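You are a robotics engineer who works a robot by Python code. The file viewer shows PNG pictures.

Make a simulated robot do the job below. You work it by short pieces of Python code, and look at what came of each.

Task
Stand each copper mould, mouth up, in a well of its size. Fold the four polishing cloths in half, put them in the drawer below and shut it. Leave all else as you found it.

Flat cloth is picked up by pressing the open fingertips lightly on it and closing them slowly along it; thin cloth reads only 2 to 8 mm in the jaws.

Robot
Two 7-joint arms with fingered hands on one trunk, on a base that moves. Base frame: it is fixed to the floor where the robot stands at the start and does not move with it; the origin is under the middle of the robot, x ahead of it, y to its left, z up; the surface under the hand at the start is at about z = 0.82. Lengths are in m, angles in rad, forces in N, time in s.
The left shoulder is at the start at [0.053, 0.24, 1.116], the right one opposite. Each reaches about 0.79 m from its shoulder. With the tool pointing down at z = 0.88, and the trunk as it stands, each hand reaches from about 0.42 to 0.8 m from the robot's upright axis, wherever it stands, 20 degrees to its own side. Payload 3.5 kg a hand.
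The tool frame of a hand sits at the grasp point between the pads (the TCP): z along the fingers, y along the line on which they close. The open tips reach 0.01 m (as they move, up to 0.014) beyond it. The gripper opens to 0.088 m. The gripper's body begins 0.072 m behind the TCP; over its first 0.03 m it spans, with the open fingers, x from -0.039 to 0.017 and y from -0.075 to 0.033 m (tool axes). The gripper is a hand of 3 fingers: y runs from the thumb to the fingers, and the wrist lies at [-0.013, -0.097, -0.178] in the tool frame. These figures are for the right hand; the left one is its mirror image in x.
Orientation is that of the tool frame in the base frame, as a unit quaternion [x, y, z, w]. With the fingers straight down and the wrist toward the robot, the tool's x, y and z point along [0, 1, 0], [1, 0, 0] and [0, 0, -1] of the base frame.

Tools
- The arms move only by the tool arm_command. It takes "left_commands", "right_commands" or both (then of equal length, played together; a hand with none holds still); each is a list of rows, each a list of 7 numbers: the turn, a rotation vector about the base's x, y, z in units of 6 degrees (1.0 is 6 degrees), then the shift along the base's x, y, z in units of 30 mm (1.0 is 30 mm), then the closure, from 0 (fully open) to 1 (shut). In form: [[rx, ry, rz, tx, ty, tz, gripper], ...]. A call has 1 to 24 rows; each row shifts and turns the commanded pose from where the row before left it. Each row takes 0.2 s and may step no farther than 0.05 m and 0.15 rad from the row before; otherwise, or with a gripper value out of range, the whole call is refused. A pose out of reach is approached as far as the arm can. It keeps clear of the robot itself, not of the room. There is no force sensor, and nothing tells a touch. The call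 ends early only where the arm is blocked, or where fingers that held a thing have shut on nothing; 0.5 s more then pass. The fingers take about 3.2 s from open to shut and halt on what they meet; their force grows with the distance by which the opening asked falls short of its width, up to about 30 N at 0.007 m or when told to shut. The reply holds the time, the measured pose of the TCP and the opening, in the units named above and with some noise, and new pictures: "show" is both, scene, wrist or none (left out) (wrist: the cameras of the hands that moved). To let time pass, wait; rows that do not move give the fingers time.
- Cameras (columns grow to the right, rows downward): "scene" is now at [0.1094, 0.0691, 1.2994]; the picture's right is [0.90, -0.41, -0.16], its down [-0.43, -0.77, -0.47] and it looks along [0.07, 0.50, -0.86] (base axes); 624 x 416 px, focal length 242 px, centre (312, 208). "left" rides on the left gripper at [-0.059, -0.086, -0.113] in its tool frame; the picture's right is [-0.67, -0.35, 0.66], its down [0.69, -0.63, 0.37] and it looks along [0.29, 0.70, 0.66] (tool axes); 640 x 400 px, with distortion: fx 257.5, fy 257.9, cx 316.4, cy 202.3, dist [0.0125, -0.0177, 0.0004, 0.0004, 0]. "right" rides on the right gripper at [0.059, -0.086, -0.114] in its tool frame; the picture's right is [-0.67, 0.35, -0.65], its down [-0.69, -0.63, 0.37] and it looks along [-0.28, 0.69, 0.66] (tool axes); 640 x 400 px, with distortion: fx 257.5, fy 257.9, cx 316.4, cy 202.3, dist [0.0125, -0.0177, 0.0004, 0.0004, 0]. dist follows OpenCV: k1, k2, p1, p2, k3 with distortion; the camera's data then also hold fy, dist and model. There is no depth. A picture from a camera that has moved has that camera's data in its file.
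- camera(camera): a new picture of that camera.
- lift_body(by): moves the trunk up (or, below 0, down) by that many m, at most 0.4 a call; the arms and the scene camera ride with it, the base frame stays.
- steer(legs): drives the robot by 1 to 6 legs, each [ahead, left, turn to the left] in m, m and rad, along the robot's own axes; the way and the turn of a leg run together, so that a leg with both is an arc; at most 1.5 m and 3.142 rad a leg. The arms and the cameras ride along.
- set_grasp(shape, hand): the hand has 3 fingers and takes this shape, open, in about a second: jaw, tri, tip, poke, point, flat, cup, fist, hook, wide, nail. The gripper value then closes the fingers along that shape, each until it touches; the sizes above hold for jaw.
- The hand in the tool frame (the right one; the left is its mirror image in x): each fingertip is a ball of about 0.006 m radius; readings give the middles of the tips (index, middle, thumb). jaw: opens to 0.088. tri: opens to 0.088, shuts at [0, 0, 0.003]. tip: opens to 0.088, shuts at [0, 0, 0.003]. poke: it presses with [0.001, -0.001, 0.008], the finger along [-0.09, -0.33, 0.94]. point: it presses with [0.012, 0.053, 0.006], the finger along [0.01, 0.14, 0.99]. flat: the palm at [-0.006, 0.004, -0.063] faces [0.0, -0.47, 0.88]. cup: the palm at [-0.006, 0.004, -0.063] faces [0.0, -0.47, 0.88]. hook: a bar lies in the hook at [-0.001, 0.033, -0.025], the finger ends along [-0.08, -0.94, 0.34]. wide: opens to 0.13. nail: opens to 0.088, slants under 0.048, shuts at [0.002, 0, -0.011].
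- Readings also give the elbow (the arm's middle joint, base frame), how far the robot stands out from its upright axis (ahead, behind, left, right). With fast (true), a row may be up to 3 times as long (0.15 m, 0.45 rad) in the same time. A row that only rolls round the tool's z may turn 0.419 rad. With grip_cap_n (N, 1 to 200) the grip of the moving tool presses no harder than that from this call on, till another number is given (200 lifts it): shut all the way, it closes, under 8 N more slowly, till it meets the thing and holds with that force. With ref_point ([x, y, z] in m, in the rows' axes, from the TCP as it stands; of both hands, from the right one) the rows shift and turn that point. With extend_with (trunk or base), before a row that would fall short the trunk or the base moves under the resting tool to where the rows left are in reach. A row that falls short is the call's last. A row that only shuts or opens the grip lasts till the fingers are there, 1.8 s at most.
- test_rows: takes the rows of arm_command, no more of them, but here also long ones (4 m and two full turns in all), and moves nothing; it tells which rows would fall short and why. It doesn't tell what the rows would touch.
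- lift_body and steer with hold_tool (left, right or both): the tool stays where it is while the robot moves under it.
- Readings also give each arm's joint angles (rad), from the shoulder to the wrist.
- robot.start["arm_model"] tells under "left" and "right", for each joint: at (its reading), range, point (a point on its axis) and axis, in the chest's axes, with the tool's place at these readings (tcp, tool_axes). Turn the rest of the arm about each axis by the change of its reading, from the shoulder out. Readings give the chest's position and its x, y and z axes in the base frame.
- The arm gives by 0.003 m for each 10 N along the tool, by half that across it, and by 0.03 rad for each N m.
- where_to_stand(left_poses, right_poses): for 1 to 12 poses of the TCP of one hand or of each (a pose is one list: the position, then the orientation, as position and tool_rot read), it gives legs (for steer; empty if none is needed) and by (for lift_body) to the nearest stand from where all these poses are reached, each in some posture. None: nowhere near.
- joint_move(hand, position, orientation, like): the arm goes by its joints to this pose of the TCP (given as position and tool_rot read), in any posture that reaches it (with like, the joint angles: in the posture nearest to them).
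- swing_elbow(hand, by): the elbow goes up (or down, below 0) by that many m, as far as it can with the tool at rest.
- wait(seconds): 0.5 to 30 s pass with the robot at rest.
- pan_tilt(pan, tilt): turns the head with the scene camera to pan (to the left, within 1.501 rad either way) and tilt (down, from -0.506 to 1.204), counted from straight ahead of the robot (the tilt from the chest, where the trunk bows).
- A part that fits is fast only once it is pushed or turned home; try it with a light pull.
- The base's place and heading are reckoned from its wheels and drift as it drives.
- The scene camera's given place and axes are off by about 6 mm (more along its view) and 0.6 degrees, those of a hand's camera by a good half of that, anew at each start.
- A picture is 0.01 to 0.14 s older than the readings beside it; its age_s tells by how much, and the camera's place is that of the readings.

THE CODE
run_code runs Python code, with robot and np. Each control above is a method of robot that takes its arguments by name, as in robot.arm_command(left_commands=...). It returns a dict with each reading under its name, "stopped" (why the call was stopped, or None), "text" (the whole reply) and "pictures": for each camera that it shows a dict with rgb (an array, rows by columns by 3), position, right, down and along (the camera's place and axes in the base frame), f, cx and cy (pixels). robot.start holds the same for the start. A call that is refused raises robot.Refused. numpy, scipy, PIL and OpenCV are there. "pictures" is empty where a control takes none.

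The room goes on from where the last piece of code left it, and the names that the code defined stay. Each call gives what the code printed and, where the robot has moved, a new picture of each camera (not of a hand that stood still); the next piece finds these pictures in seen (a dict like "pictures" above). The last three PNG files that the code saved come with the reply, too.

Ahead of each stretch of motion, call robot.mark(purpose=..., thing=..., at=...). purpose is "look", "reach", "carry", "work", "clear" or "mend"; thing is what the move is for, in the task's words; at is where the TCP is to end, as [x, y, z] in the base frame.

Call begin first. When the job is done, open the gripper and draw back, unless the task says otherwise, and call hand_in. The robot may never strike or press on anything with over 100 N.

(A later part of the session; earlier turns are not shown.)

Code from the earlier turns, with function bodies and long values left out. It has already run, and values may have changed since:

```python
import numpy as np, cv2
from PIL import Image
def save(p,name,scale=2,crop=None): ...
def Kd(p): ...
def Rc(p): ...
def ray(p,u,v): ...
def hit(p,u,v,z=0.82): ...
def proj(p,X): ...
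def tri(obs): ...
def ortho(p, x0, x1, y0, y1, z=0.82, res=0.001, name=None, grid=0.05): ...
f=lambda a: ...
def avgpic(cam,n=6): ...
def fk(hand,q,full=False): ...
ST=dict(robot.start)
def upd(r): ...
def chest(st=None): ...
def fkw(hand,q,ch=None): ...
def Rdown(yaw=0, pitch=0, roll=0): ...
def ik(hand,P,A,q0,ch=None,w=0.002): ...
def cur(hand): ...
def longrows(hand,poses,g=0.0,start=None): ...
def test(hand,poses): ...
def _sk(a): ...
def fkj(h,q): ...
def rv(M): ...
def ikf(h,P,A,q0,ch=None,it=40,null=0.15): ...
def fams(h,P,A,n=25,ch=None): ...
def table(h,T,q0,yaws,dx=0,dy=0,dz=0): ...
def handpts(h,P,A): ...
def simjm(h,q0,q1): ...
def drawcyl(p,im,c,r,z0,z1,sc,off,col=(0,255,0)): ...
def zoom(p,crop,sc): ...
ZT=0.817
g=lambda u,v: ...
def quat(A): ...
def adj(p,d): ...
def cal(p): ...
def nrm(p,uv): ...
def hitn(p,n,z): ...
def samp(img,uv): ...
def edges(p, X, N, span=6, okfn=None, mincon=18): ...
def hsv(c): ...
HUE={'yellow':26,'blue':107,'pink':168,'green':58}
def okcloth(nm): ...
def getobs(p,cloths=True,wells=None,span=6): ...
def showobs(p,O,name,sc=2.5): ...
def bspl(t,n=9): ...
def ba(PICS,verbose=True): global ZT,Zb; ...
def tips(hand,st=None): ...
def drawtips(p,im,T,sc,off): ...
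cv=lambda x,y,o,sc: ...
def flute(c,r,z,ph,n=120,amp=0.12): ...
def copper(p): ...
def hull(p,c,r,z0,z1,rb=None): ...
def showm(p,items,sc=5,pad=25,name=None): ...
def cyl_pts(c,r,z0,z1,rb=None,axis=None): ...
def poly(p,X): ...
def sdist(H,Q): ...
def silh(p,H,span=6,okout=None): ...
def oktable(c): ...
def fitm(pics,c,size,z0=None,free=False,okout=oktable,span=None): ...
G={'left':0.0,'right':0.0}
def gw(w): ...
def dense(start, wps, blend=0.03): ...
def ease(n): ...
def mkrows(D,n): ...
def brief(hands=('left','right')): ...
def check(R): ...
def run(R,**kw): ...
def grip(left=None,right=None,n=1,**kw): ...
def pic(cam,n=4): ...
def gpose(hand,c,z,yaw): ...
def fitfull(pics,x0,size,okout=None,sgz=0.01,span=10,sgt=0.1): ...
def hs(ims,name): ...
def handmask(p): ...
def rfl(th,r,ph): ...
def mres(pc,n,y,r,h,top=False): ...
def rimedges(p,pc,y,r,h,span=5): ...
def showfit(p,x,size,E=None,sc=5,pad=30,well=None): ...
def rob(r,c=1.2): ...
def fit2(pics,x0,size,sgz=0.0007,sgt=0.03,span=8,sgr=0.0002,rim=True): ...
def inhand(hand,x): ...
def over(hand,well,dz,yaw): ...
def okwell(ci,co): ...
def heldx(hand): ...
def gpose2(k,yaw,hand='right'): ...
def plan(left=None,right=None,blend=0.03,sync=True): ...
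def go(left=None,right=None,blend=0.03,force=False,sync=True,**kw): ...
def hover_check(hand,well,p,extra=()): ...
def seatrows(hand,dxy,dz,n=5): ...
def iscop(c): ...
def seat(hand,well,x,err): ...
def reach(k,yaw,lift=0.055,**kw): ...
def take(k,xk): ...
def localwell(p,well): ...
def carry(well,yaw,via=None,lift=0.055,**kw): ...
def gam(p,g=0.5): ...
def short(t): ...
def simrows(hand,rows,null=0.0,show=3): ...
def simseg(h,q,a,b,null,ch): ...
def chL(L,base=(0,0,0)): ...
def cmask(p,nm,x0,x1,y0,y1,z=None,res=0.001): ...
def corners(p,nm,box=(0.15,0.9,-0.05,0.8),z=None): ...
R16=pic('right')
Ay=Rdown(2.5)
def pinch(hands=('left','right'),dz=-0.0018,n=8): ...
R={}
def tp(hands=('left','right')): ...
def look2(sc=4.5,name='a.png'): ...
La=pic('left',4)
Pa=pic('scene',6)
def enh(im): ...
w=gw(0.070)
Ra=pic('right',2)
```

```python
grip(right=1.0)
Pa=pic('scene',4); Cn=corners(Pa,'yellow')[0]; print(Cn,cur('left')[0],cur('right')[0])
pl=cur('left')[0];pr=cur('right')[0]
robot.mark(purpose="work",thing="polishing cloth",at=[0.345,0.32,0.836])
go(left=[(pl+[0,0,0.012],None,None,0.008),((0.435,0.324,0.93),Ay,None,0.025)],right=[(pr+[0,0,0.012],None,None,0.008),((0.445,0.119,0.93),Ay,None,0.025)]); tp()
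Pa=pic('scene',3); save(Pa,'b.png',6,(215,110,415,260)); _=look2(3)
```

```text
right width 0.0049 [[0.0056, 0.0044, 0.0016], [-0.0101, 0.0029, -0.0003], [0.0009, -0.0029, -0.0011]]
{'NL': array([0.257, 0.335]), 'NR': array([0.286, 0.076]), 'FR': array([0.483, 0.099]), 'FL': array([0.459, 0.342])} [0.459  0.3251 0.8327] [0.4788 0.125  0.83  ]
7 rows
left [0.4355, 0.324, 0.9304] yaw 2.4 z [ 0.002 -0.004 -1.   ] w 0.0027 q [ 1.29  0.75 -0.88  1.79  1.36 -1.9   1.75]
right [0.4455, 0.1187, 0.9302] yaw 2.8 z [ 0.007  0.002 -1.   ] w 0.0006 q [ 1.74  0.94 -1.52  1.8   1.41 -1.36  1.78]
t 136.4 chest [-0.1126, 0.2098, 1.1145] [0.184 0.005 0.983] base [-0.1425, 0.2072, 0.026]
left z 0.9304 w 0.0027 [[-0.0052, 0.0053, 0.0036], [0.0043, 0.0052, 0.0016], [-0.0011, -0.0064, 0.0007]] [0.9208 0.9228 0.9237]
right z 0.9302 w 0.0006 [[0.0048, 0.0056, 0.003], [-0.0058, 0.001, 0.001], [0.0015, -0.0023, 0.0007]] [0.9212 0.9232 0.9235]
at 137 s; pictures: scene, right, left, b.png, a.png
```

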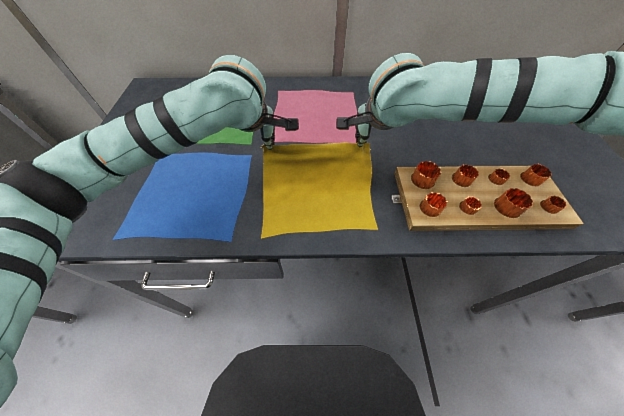

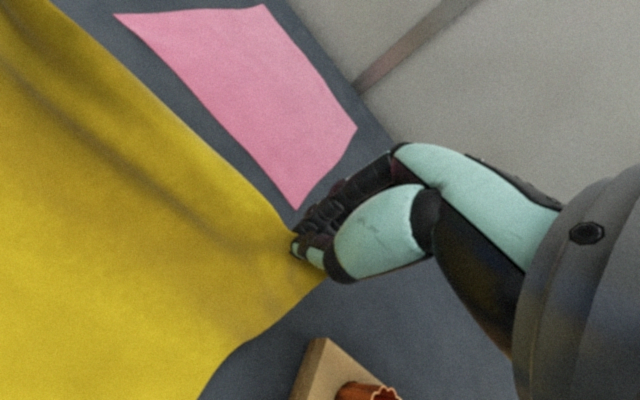

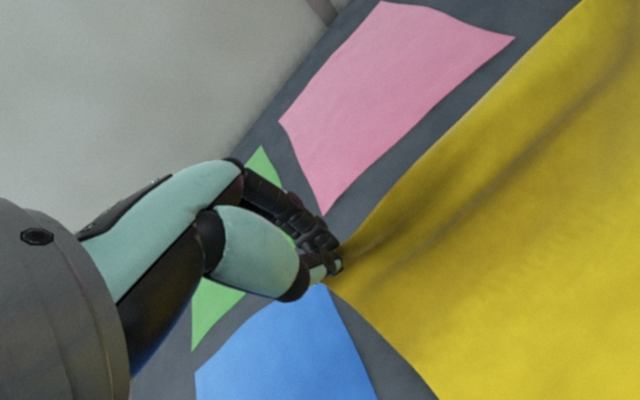

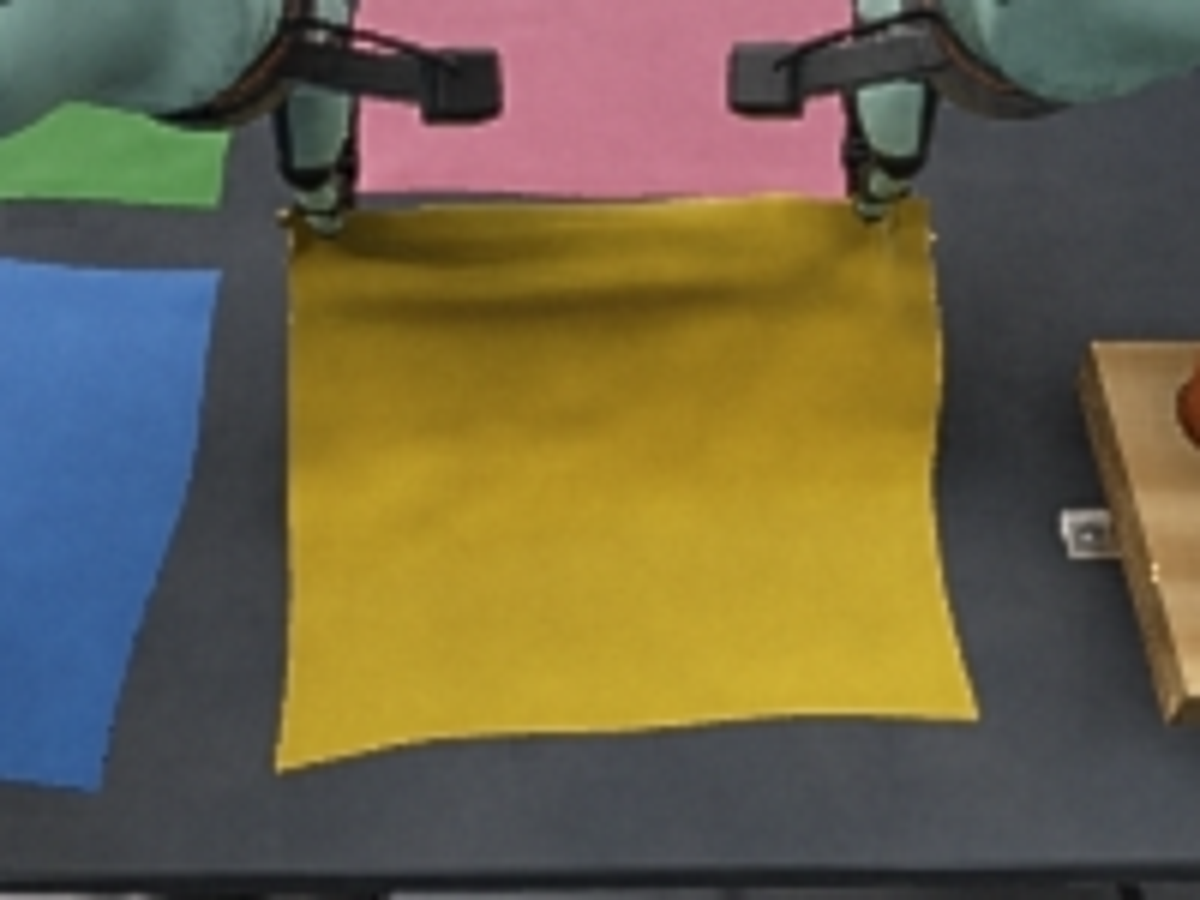

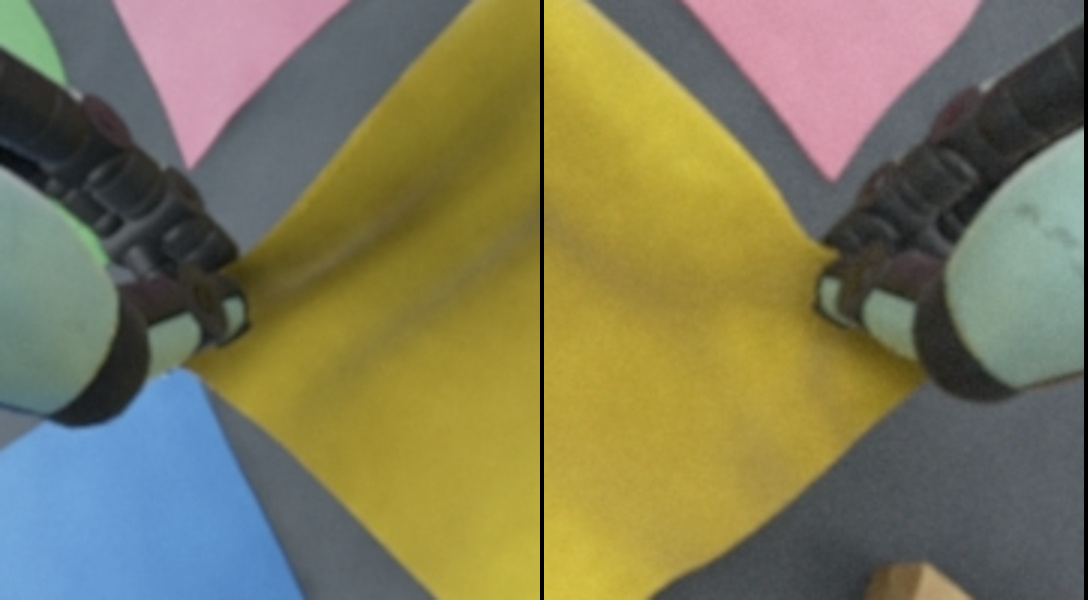

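```python
def pmask(p,nm):
    h=cv2.cvtColor(cv2.GaussianBlur(p['rgb'],(3,3),0),cv2.COLOR_RGB2HSV).astype(int)
    return ((np.abs(h[...,0]-HUE[nm])<(7 if nm=='yellow' else 13))&(h[...,1]>{'blue':95,'yellow':140}.get(nm,65))&(h[...,2]>70)).astype(np.uint8)
La=pic('left',2);Ra=pic('right',2);Pa=pic('scene',4)
def sidecurve(Ps,Ph,nm,side,rows):
    ms=pmask(Ps,nm); n,lab,st,_=cv2.connectedComponentsWithStats(ms); ms=(lab==1+st[1:,4].argmax()); mh=pmask(Ph,nm); cs=cal(Ps);chh=cal(Ph); out=[]
    for v in rows:
        js=np.nonzero(ms[v])[0]
        if not len(js): continue
        u=js.min()-0.5 if side=='left' else js.max()+0.5
        w=ray(cs,u,v); z=np.linspace(0.97,0.815,200); X=cs['position']+w*((z-cs['position'][2])/w[2])[:,None]; uv=proj(chh,X)
        ok=(uv[:,0]>0)&(uv[:,0]<639)&(uv[:,1]>0)&(uv[:,1]<399); val=np.where(ok,mh[np.clip(np.nan_to_num(uv[:,1]),0,399).astype(int),np.clip(np.nan_to_num(uv[:,0]),0,639).astype(int)],-1.)
        tr=[X[i].round(3).tolist() for i in range(199) if val[i]>=0 and val[i+1]>=0 and val[i]!=val[i+1]]; print(side,v,tr, 'table:',hit(cs,u,v,ZT+.002).round(3))
sidecurve(Pa,Ra,'yellow','right',range(148,232,8)); sidecurve(Pa,La,'yellow','left',range(148,232,8))
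```

```text
right 148 [[0.424, 0.105, 0.934], [0.453, 0.097, 0.908], [0.458, 0.095, 0.903], [0.46, 0.095, 0.901]] table: [0.545 0.072 0.823]
right 156 [[0.42, 0.099, 0.915], [0.496, 0.077, 0.84]] table: [0.513 0.072 0.823]
right 164 [[0.416, 0.093, 0.894], [0.417, 0.093, 0.893], [0.418, 0.093, 0.892]] table: [0.484 0.072 0.823]
right 172 [[0.414, 0.086, 0.869]] table: [0.455 0.073 0.823]
right 180 [[0.413, 0.081, 0.841]] table: [0.428 0.075 0.823]
right 188 [[0.399, 0.082, 0.827]] table: [0.402 0.081 0.823]
right 196 [[0.377, 0.083, 0.824], [0.378, 0.083, 0.823], [0.378, 0.083, 0.822]] table: [0.377 0.083 0.823]
right 204 [] table: [0.354 0.083 0.823]
right 212 [] table: [0.331 0.083 0.823]
right 220 [] table: [0.31  0.081 0.823]
right 228 [] table: [0.289 0.081 0.823]
left 148 [[0.457, 0.312, 0.898]] table: [0.537 0.33  0.823]
left 156 [[0.418, 0.336, 0.91], [0.452, 0.346, 0.876]] table: [0.505 0.363 0.823]
left 164 [[0.41, 0.338, 0.892]] table: [0.475 0.358 0.823]
left 172 [[0.404, 0.343, 0.872], [0.405, 0.343, 0.871], [0.405, 0.343, 0.87]] table: [0.447 0.357 0.823]
left 180 [[0.393, 0.344, 0.856]] table: [0.42  0.353 0.823]
left 188 [[0.381, 0.345, 0.841]] table: [0.394 0.349 0.823]
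left 196 [[0.364, 0.344, 0.831], [0.364, 0.344, 0.831], [0.365, 0.344, 0.83]] table: [0.37  0.346 0.823]
left 204 [] table: [0.346 0.343 0.823]
left 212 [] table: [0.324 0.339 0.823]
left 220 [] table: [0.302 0.336 0.823]
left 228 [] table: [0.281 0.336 0.823]
at 137 s; pictures: none, as the robot has not moved
```

```python
def arc(p0,p1,ztop=0.925,zend=0.840):
    p0=np.array(p0);p1=np.array(p1); out=[]
    for s_,z in((0.3,ztop),(0.62,ztop-0.018),(0.88,ztop-0.052),(1.0,zend)):
        out.append(((*(p0[:2]+(p1-p0[:2])*s_),z),None,None,0.028 if s_<1 else 0.015))
    return out
go(left=arc(cur('left')[0],(0.281,0.312)),right=arc(cur('right')[0],(0.308,0.105))); tp()
Pa=pic('scene',3); save(Pa,'b.png',6,(215,130,415,280)); _=look2(3)
```

```text
9 rows
left [0.2794, 0.312, 0.84] yaw 2.4 z [-0.003 -0.003 -1.   ] w 0.0027 q [ 1.07  0.8  -1.12  2.3   1.23 -2.13  2.27]
right [0.3071, 0.1053, 0.8417] yaw 2.3 z [ 0.004  0.001 -1.   ] w 0.0006 q [ 1.57  0.99 -1.66  2.28  1.12 -1.59  2.33]
t 139.4 chest [-0.1145, 0.2096, 1.1163] [0.18  0.005 0.984] base [-0.1425, 0.2072, 0.026]
left z 0.84 w 0.0027 [[-0.0052, 0.0053, 0.0036], [0.0043, 0.0052, 0.0016], [-0.0011, -0.0064, 0.0007]] [0.8304 0.8324 0.8333]
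right z 0.8417 w 0.0006 [[0.0048, 0.0056, 0.003], [-0.0058, 0.001, 0.001], [0.0024, -0.0029, 0.0001]] [0.8327 0.8347 0.8356]
at 139 s; pictures: scene, right, left, b.png, a.png
```

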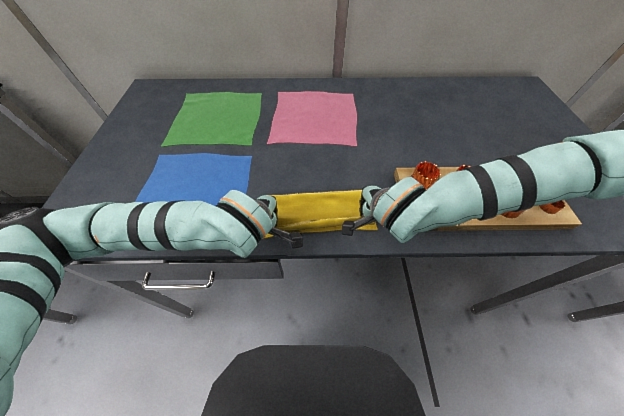

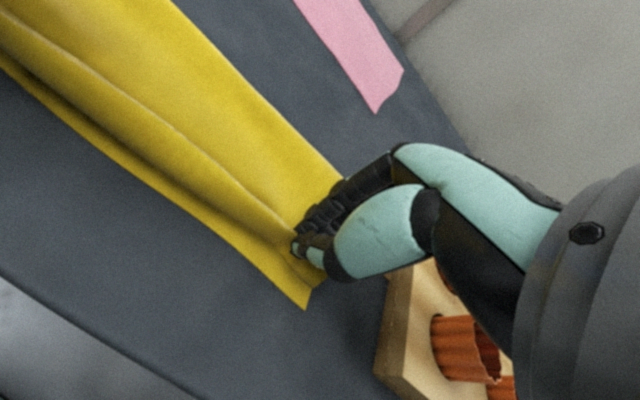

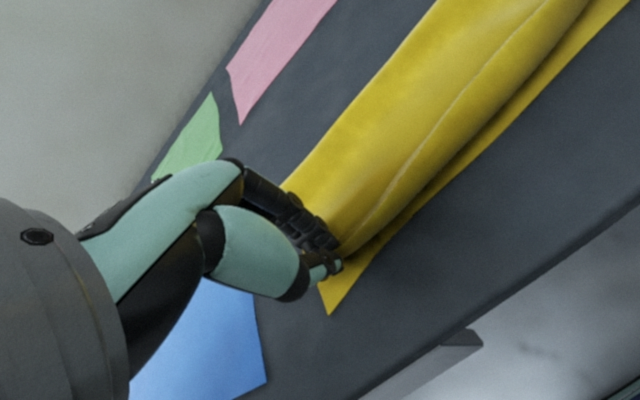

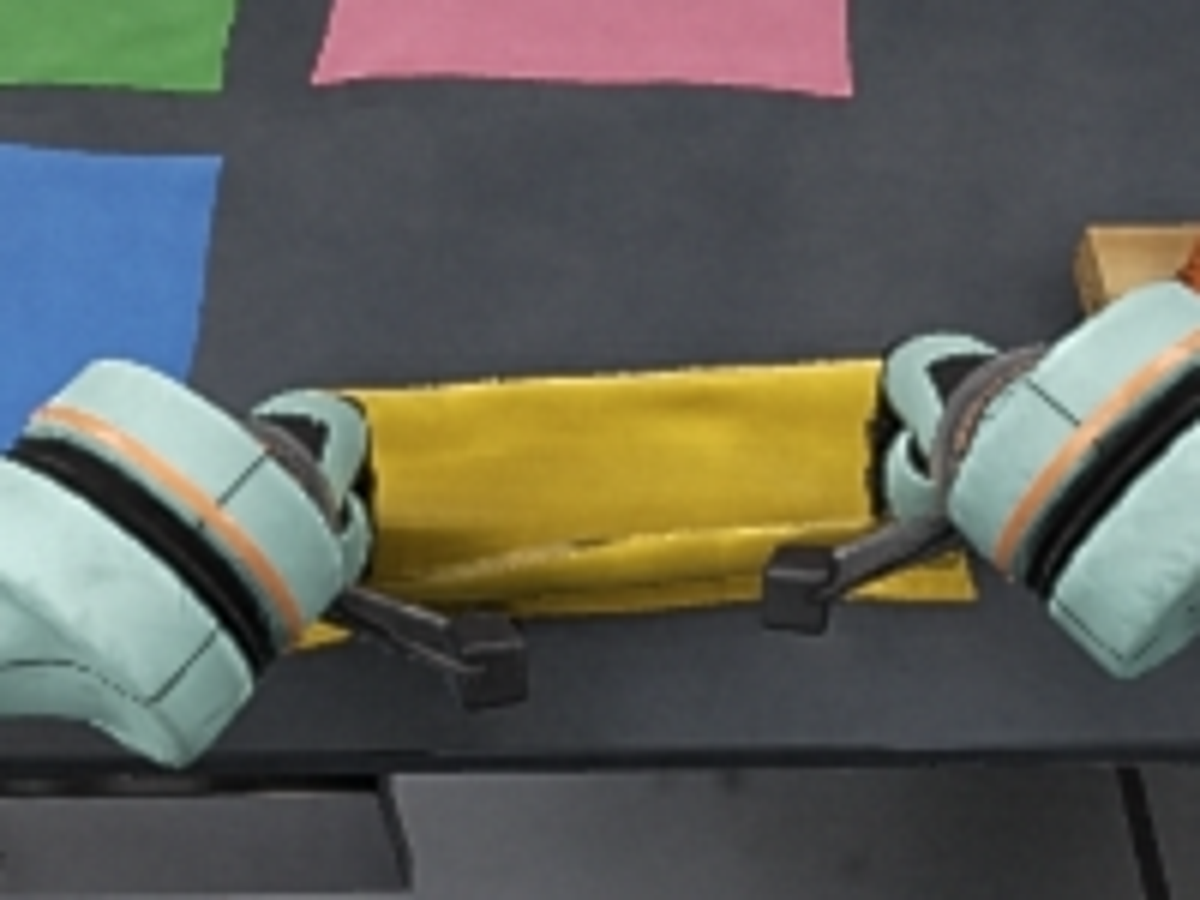

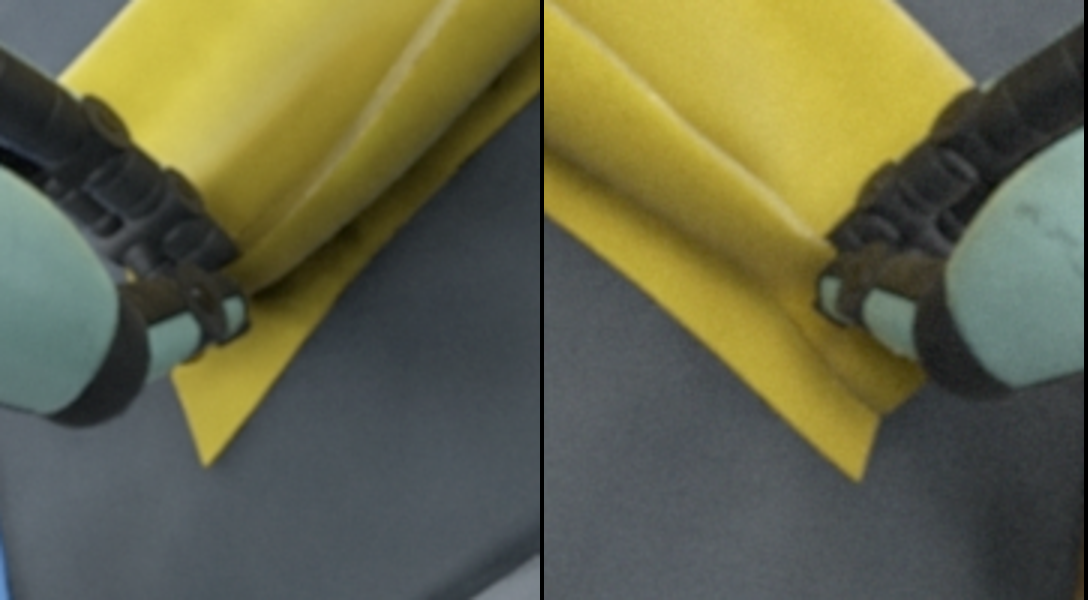

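```python
robot.mark(purpose="clear",thing="polishing cloth",at=[0.30,0.312,0.90])
w=gw(0.07)
rows=[[0,0,0,-0.1,0,0.05,w],[0,0,0,-0.1,0,0.05,w],[0,0,0,-0.1,0,0.1,w],[0,0,0,-0.1,0,0.2,w],[0,0,0,0,0,0.4,w],[0,0,0,0.3,0,0.6,w],[0,0,0,0.6,0,0.6,w]]
run({'left':rows,'right':rows}); brief()
Pa=pic('scene',3); save(Pa,'b.png',6,(215,130,415,280))
La=pic('left',2);Ra=pic('right',2)
hs([ortho(cal(La),0.22,0.46,0.15,0.39,z=ZT+0.004,res=0.0004,grid=0),ortho(cal(Ra),0.22,0.46,0.04,0.28,z=ZT+0.004,res=0.0004,grid=0)],'a.png')
```

```text
left [0.296, 0.3119, 0.8998] yaw 2.5 z [-0.006 -0.006 -1.   ] w 0.0694 q [ 1.22  0.83 -1.02  2.31  1.48 -2.21  2.32]
right [0.3232, 0.1054, 0.9007] yaw 2.3 z [ 0.003  0.    -1.   ] w 0.072 q [ 1.72  1.06 -1.6   2.29  1.31 -1.57  2.23]
t 141.3 chest [-0.1131, 0.2097, 1.115] [0.183 0.005 0.983] base [-0.1425, 0.2072, 0.026]
at 141 s; pictures: scene, right, left, b.png, a.png
```

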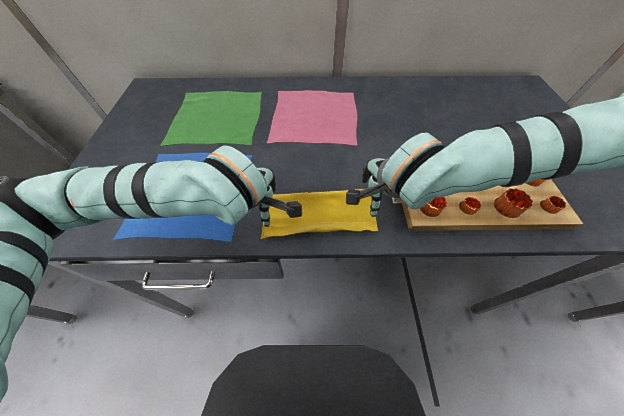

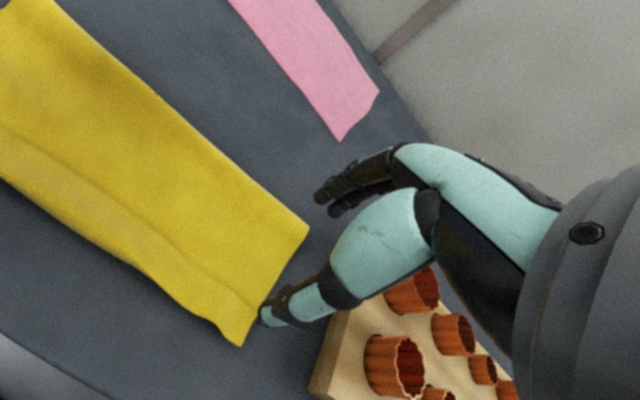

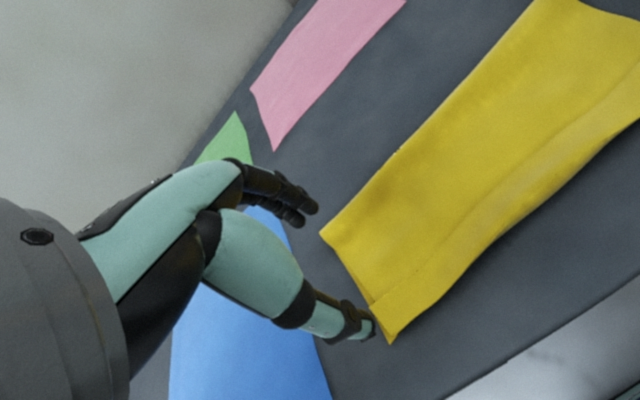

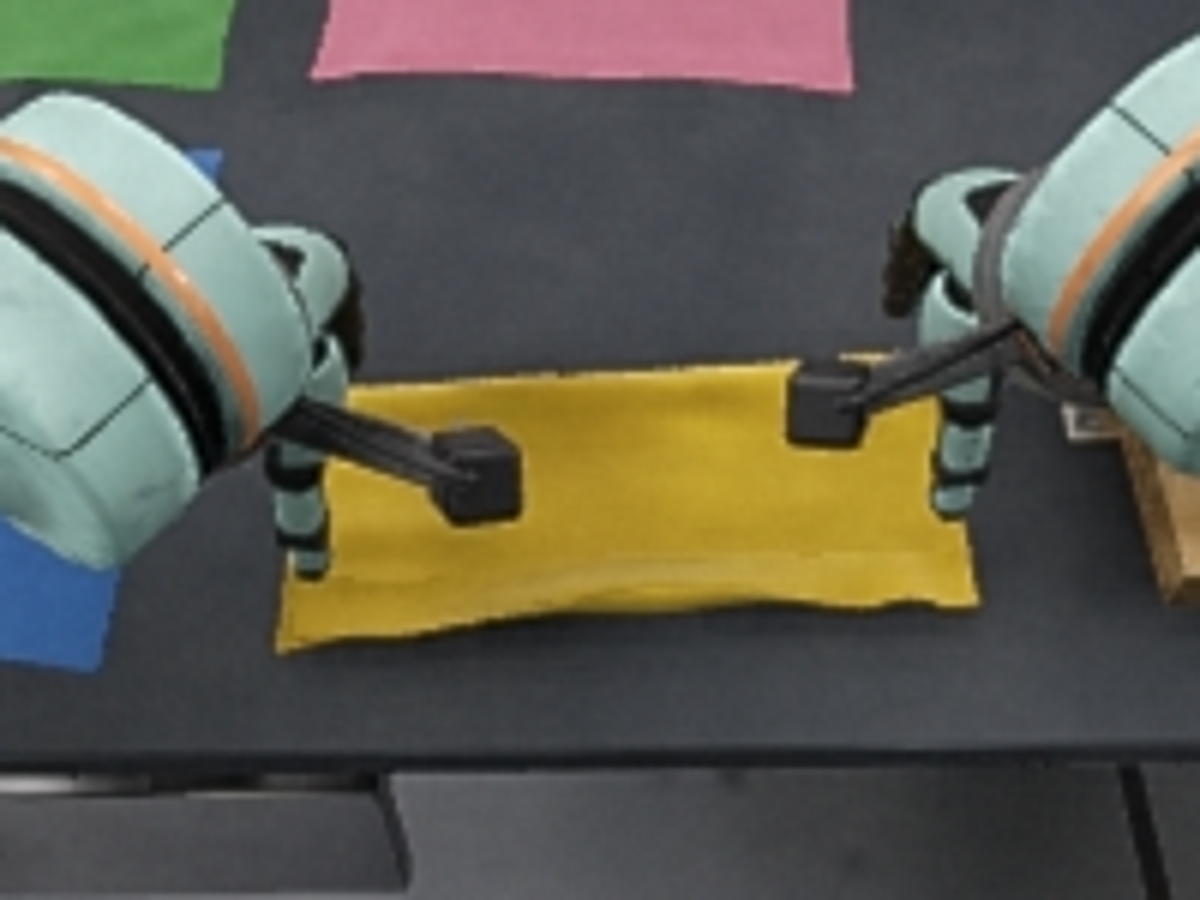

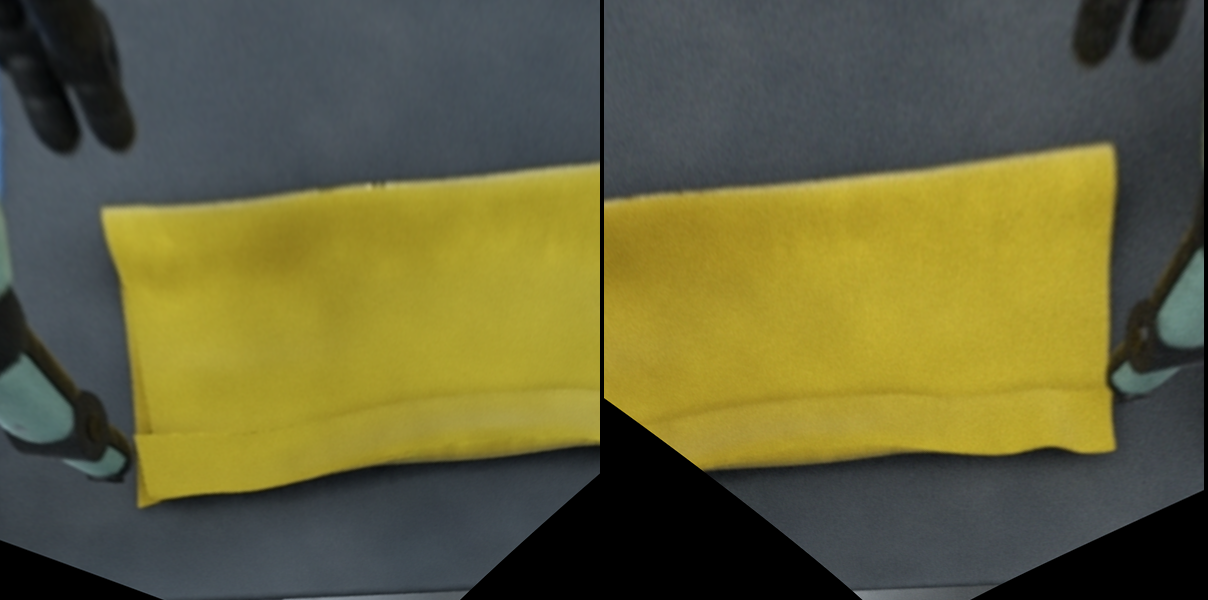

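```python
print(corners(Pa,'pink'))
def edge_x(p,nm,y,which='near',box=(0.15,0.9,-0.05,0.8),z=None):
    m,_=cmask(p,nm,*box,z=z); j=int(round((box[3]-y)/0.001)); i=np.nonzero(m[:,j-4:j+5].mean(1)>0.5)[0]; return round(box[1]-(i.max()+.5 if which=='near' else i.min()-.5)*0.001,4)
print([edge_x(Pa,'pink',y) for y in(0.335,0.13)],[edge_x(Pa,'pink',y,'far') for y in(0.33,0.125)],edge_x(La,'pink',0.335),edge_x(Ra,'pink',0.13))
for pitch in(2,):
  for xx in (0.60,0.608):
    A=Rdown(0,pitch)
    R=plan(left=[((xx-0.02,0.334,0.88),A,gw(0.06)),((xx,0.334,0.83),)],right=[((xx-0.02,0.129,0.88),A,gw(0.06)),((xx,0.129,0.83),)]); print(xx,check(R)[1][:300])
_=simrows('left',R['left'],show=20);_=simrows('right',R['right'],show=20)
```

```text
({'NL': array([0.557, 0.359]), 'NR': array([0.557, 0.106]), 'FR': array([0.821, 0.104]), 'FL': array([0.825, 0.354])}, 0.06985)
Traceback (most recent call last):
  File "code71", line 5, in <module>
    print([edge_x(Pa,'pink',y) for y in(0.335,0.13)],[edge_x(Pa,'pink',y,'far') for y in(0.33,0.125)],edge_x(La,'pink',0.335),edge_x(Ra,'pink',0.13))
                                                                                                      ~~~~~~^^^^^^^^^^^^^^^^^
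  File "code71", line 4, in edge_x
    m,_=cmask(p,nm,*box,z=z); j=int(round((box[3]-y)/0.001)); i=np.nonzero(m[:,j-4:j+5].mean(1)>0.5)[0]; return round(box[1]-(i.max()+.5 if which=='near' else i.min()-.5)*0.001,4)
                                                                                                                              ~~~~~^^
ValueError: zero-size array to reduction operation maximum which has no identity
at 141 s; pictures: none, as the robot has not moved
```

```python
print([edge_x(Pa,'pink',y) for y in(0.335,0.13)],[edge_x(Pa,'pink',y,'far') for y in(0.33,0.125)],[edge_x(R16,'pink',y) for y in(0.335,0.13)])
for xx in (0.60,0.608):
    A=Rdown(0,2)
    R=plan(left=[((xx-0.02,0.334,0.88),A,gw(0.06)),((xx,0.334,0.83),)],right=[((xx-0.02,0.129,0.88),A,gw(0.06)),((xx,0.129,0.83),)]); print(xx,check(R)[1][:500])
_=simrows('left',R['left'],show=20);_=simrows('right',R['right'],show=20)
```

```text
[np.float64(0.5615), np.float64(0.5565)] [np.float64(0.8265), np.float64(0.8205)] [np.float64(0.5625), np.float64(0.5585)]
0.6 every row is in reach
left fingertips at the last pose, as now bent (base frame): [[0.641, 0.329, 0.829], [0.64, 0.343, 0.829], [0.558, 0.334, 0.825]]
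right fingertips at the last pose, as now bent (base frame): [[0.64, 0.134, 0.827], [0.64, 0.12, 0.828], [0.557, 0.128, 0.825]]
0.608 every row is in reach
left fingertips at the last pose, as now bent (base frame): [[0.649, 0.329, 0.829], [0.649, 0.343, 0.829], [0.566, 0.334, 0.825]]
right fingertips at the last pose, as now bent (base frame): [[0.648, 0.134, 0.827], [0.648, 0.12, 0.828], [0.565, 0.128, 0.825]]
9 [0.608 0.334 0.83 ] q [ 1.47  0.27 -0.89  0.43  1.06 -0.98  0.77] m 0.4 e 0.0 sh [-0.06   0.444  1.123] elb [0.232 0.426 1.048]
9 [0.608 0.129 0.83 ] q [ 1.58  0.33 -1.45  0.52  1.43 -0.91  1.  ] m 0.48 e 0.0 sh [-0.047 -0.025  1.124] elb [0.249 0.003 1.069]
at 141 s; pictures: scene
```

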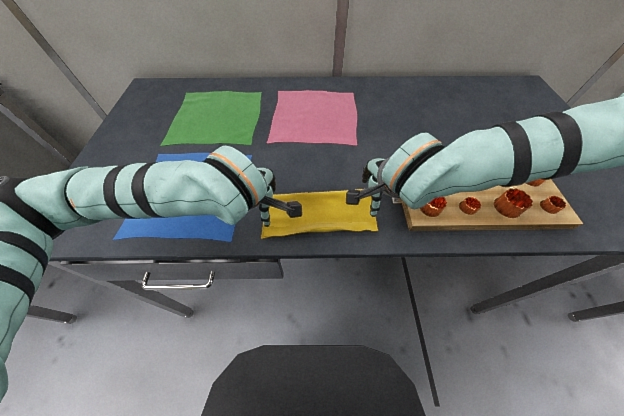

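```python
BOT={'left':0.8218,'right':0.8213}
def setdown(lead,dlt=0.0015,extra=0.0,hands=('left','right'),xy=None):
    # lower so that the leading side (thumb or fingers) presses lightly and the other side is dlt higher
    W_={}
    for h in hands:
        P,A=cur(h); T=np.array(ST[h+'_fingertips']); yaw=np.degrees(np.arctan2(A[1,1],A[0,1])); best=None
        for pit in np.arange(-5,5.01,0.1):
            B=Rdown(yaw,pit); z=(T@B.T)[:,2]-0.006; zt,zf=z[2],z[:2].min(); e=abs((zf-zt if lead=='thumb' else zt-zf)-dlt)
            if best is None or e<best[0]: best=(e,B,min(zt,zf),pit)
        q=np.r_[P[:2] if xy is None else xy[h],BOT[h]+extra-best[2]]; print(h,'pitch',round(best[3],1),q)
        W_[h]=[(q,best[1],None,0.006)]
    go(**W_); tp(hands)
A=Rdown(0,2); gl=(0.607,0.334); gr=(0.603,0.129)
robot.mark(purpose="reach",thing="polishing cloth",at=[*gl,0.832])
go(left=[((gl[0]-0.012,gl[1],0.885),A,gw(0.06)),((*gl,0.843),None,None,0.02)],right=[((gr[0]-0.012,gr[1],0.885),A,gw(0.06)),((*gr,0.843),None,None,0.02)],blend=0.025); tp()
La=pic('left',2);Ra=pic('right',2)
def orth2(La,Ra,cl,cr,name='a.png',half=0.09,z=None):
    ims=[]
    for p,c,h in((La,cl,'left'),(Ra,cr,'right')):
        ortho(cal(p),c[0]-half,c[0]+half,c[1]-half,c[1]+half,z=z or ZT+0.002,res=0.0003,name='_t.png',grid=0.02); im=np.array(Image.open('_t.png'))
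        for t in tips(h): cv2.circle(im,(int((c[1]+half-t[1])/0.0003),int((c[0]+half-t[0])/0.0003)),20,(255,0,0),1)
        ims.append(im)
    import os; os.remove('_t.png'); hs(ims,name)
orth2(La,Ra,gl,gr)
```

```text
11 rows
left [0.6065, 0.3343, 0.8429] yaw 0.3 z [ 0.041  0.002 -0.999] w 0.0613 q [ 1.45  0.34 -0.9   0.61  1.04 -1.09  0.89]
right [0.602, 0.1282, 0.8427] yaw 0.2 z [ 0.034 -0.006 -0.999] w 0.0595 q [ 1.59  0.44 -1.45  0.72  1.38 -0.98  1.14]
t 144.8 chest [-0.1118, 0.2097, 1.1145] [0.184 0.005 0.983] base [-0.1425, 0.2072, 0.026]
left z 0.8429 w 0.0613 [[-0.0049, 0.0361, 0.0032], [0.0089, 0.0363, 0.0035], [-0.0009, -0.037, 0.0027]] [0.8352 0.8349 0.8327]
right z 0.8427 w 0.0595 [[0.0047, 0.036, 0.0034], [-0.0087, 0.036, 0.0029], [0.0003, -0.0381, 0.0025]] [0.8345 0.8351 0.8329]
at 145 s; pictures: scene, right, left, a.png
```

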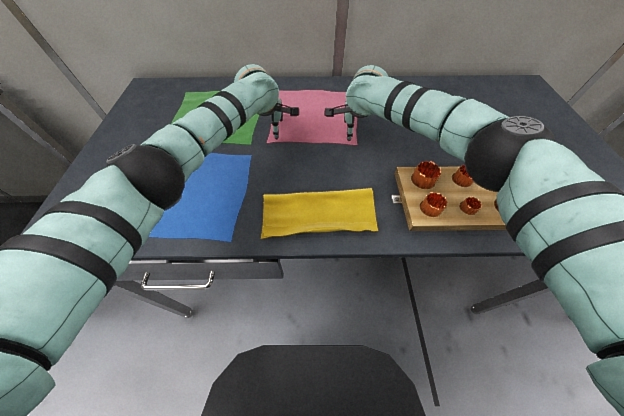

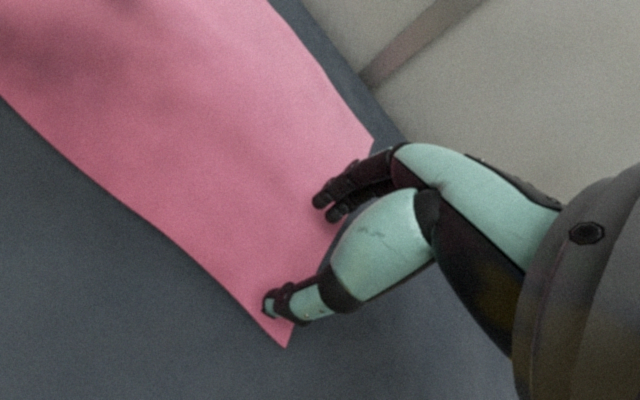

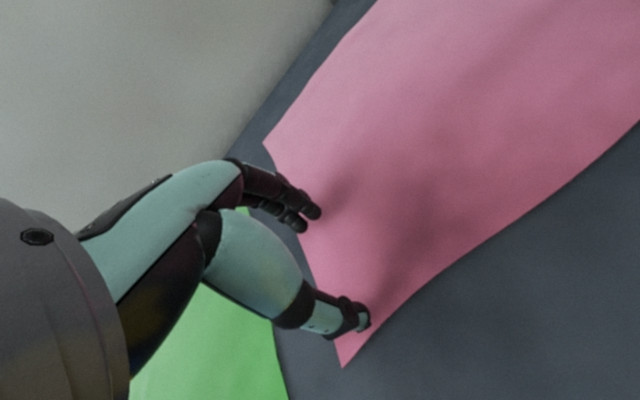

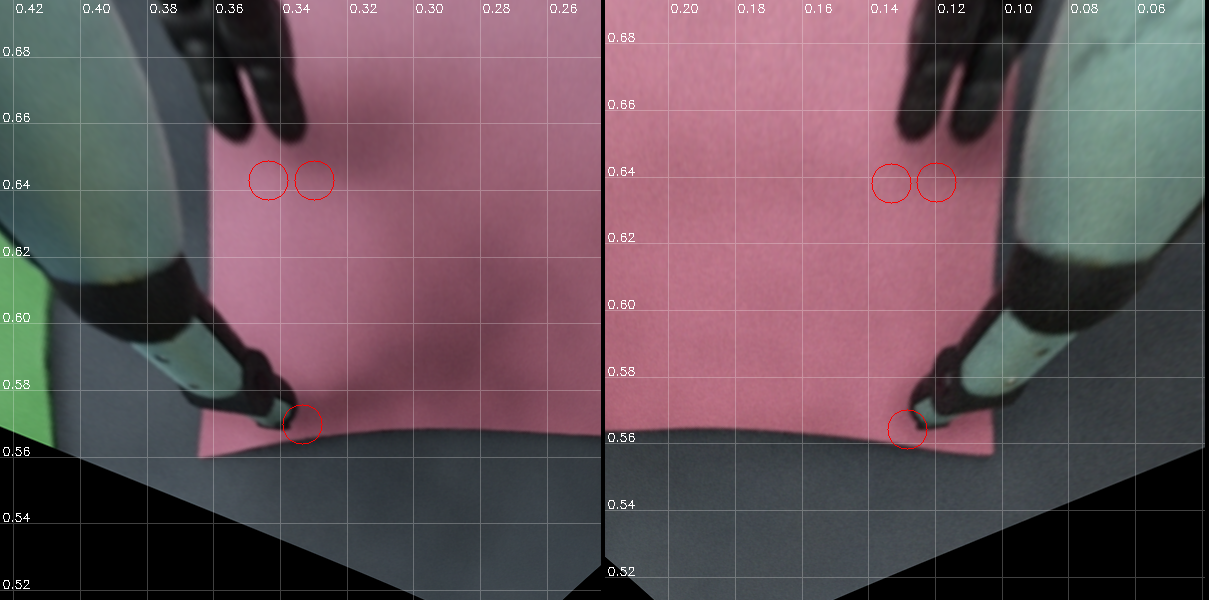

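```python
setdown('thumb',0.001,xy={'left':(0.6105,0.335),'right':(0.606,0.1285)})
robot.mark(purpose="work",thing="polishing cloth",at=[0.55,0.335,0.84])
run({h:[[0,0,0,0,0,0,gw(0.022)]] for h in('left','right')}); tp(); _=look2()
```

```text
left pitch 1.4 [0.6105 0.335  0.8314]
right pitch 1.5 [0.606  0.1285 0.8308]
4 rows
left [0.6111, 0.3347, 0.8324] yaw 0.2 z [ 0.023  0.    -1.   ] w 0.0612 q [ 1.49  0.26 -0.88  0.4   1.08 -1.    0.75]
right [0.6064, 0.1293, 0.8311] yaw 0.3 z [ 0.031  0.006 -0.999] w 0.0596 q [ 1.57  0.38 -1.43  0.61  1.39 -0.94  1.05]
t 146.0 chest [-0.1126, 0.2096, 1.1146] [0.184 0.005 0.983] base [-0.1425, 0.2072, 0.026]
left z 0.8324 w 0.0612 [[-0.0049, 0.0361, 0.0032], [0.0089, 0.0363, 0.0035], [-0.0004, -0.0377, 0.0032]] [0.824  0.8237 0.8223]
right z 0.8311 w 0.0596 [[0.0047, 0.036, 0.0034], [-0.0087, 0.036, 0.0029], [0.0003, -0.0381, 0.0025]] [0.8228 0.8233 0.8214]
left z 0.8316 w 0.0153 [[-0.0042, 0.0058, 0.0011], [0.0094, 0.0094, 0.0008], [-0.0004, -0.0072, -0.0005]] [0.8246 0.825  0.8259]
right z 0.8305 w 0.0141 [[0.0052, 0.0088, 0.0017], [-0.0085, 0.0108, 0.003], [-0.0001, -0.0082, 0.0008]] [0.8231 0.8218 0.8234]
at 148 s; pictures: scene, right, left, a.png
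```

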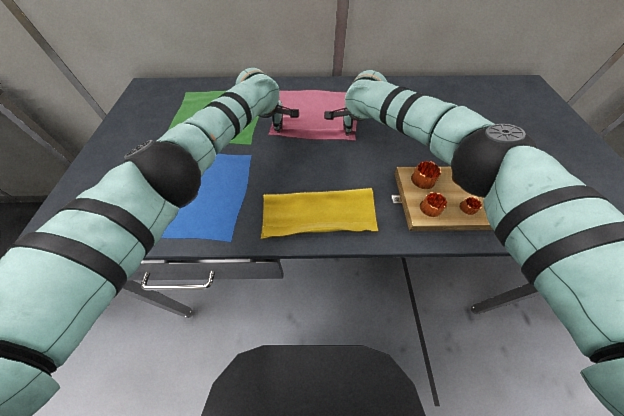

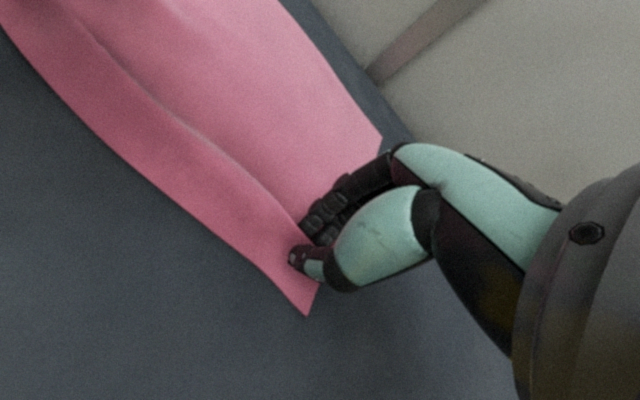

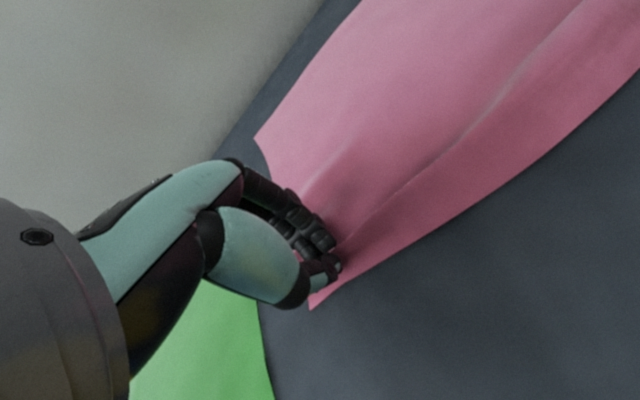

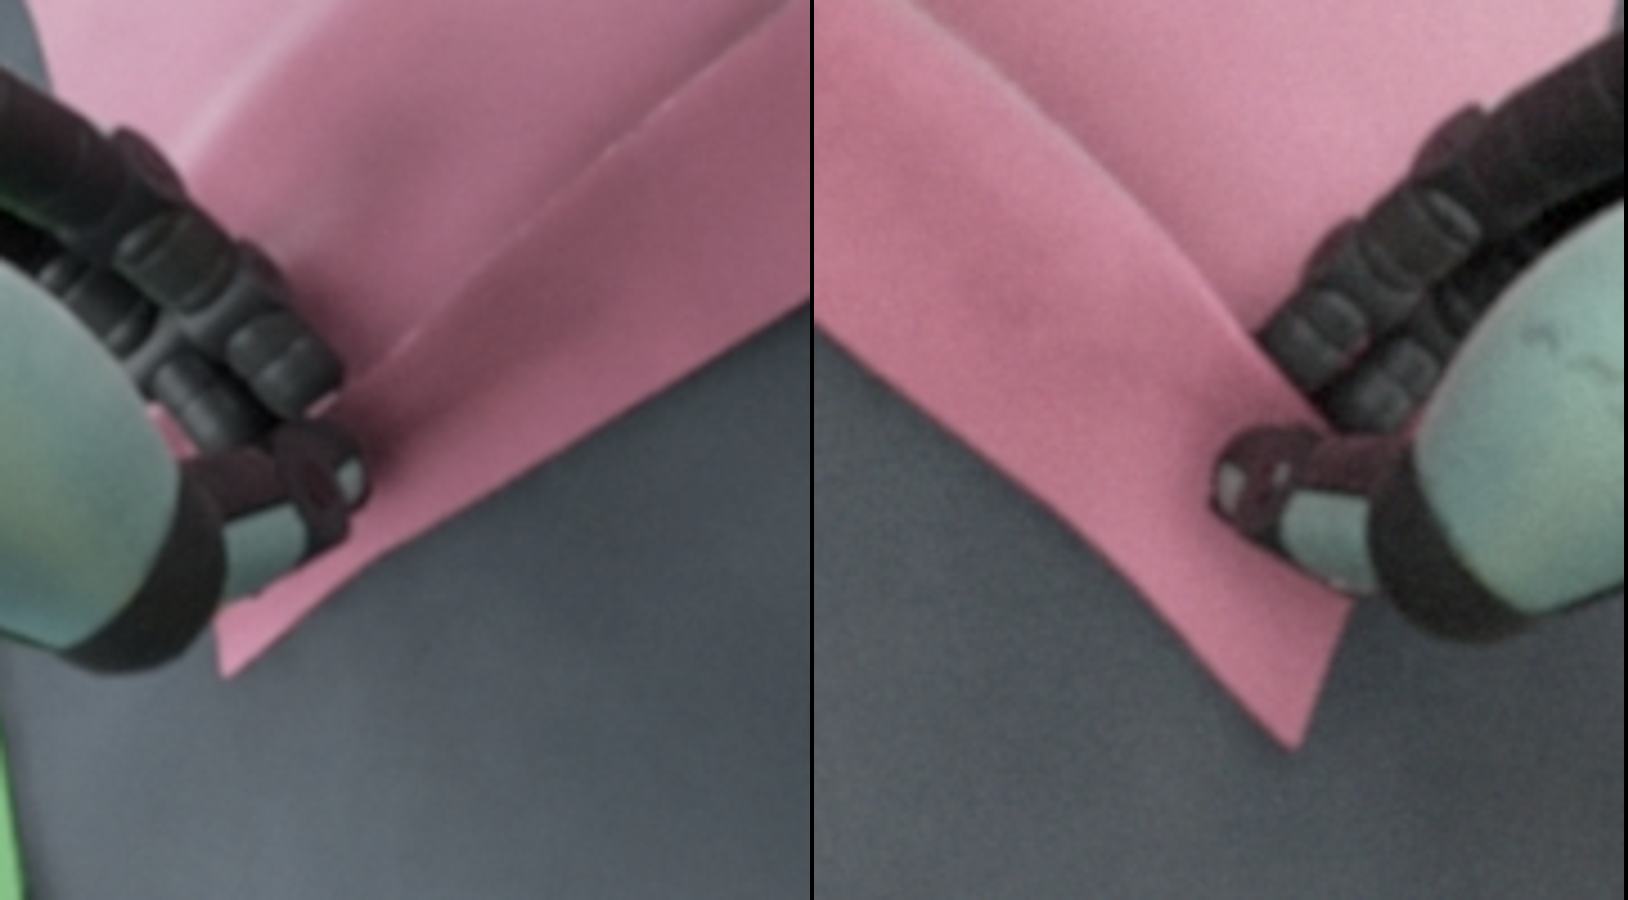

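```python
grip(left=1.0,right=1.0)
pl=cur('left')[0];pr=cur('right')[0]; A=Rdown(1)
robot.mark(purpose="work",thing="polishing cloth",at=[0.53,0.33,0.84])
go(left=[(pl+[-0.004,0,0.015],None,None,0.01),((0.55,0.334,0.90),A,None,0.028),((0.405,0.331,0.925),None,None,0.03)],right=[(pr+[-0.004,0,0.015],None,None,0.01),((0.548,0.128,0.90),A,None,0.028),((0.412,0.124,0.925),None,None,0.03)]); tp()
Pa=pic('scene',3); save(Pa,'b.png',6,(215,100,415,250)); La,Ra=look2(3)
print(corners(Pa,'pink'),corners(La,'pink'),corners(Ra,'pink'))
```

```text
left width 0.0034 [[-0.0052, 0.0036, 0.0023], [0.0088, 0.002, 0.0011], [-0.0011, -0.0061, -0.0003]]
right width 0.0064 [[0.005, 0.006, 0.0016], [-0.0073, 0.0047, 0.0013], [0.0004, -0.0037, 0.0003]]
11 rows
left [0.4014, 0.3311, 0.9245] yaw 1.1 z [ 0.    -0.003 -1.   ] w 0.0 q [ 1.25  0.82 -0.89  1.94  1.39 -1.93  1.83]
right [0.41, 0.1245, 0.9255] yaw 0.8 z [ 0.001  0.004 -1.   ] w 0.0 q [ 1.76  0.96 -1.54  1.93  1.41 -1.45  1.96]
t 151.6 chest [-0.1129, 0.2099, 1.1148] [0.183 0.005 0.983] base [-0.1425, 0.2072, 0.026]
left z 0.9245 w 0.0 [[-0.0056, 0.0036, 0.0035], [0.0083, 0.0003, 0.0017], [0.0005, -0.0053, 0.0007]] [0.915  0.9168 0.9178]
right z 0.9255 w 0.0 [[0.0058, 0.0053, 0.003], [-0.009, 0.0023, 0.0023], [0.0007, -0.0029, 0.0002]] [0.9165 0.9172 0.9193]
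({'NL': array([0.466, 0.336]), 'NR': array([0.457, 0.083]), 'FR': array([0.573, 0.112]), 'FL': array([0.554, 0.349])}, 0.024426999999999997) ({'NL': array([0.44 , 0.365]), 'NR': array([0.454, 0.058]), 'FR': array([0.571, 0.1  ]), 'FL': array([0.572, 0.353])}, 0.032820999999999996) ({'NL': array([0.454, 0.391]), 'NR': array([0.472, 0.095]), 'FR': array([0.57 , 0.098]), 'FL': array([0.572, 0.352])}, 0.031176)
at 152 s; pictures: scene, right, left, b.png, a.png
```

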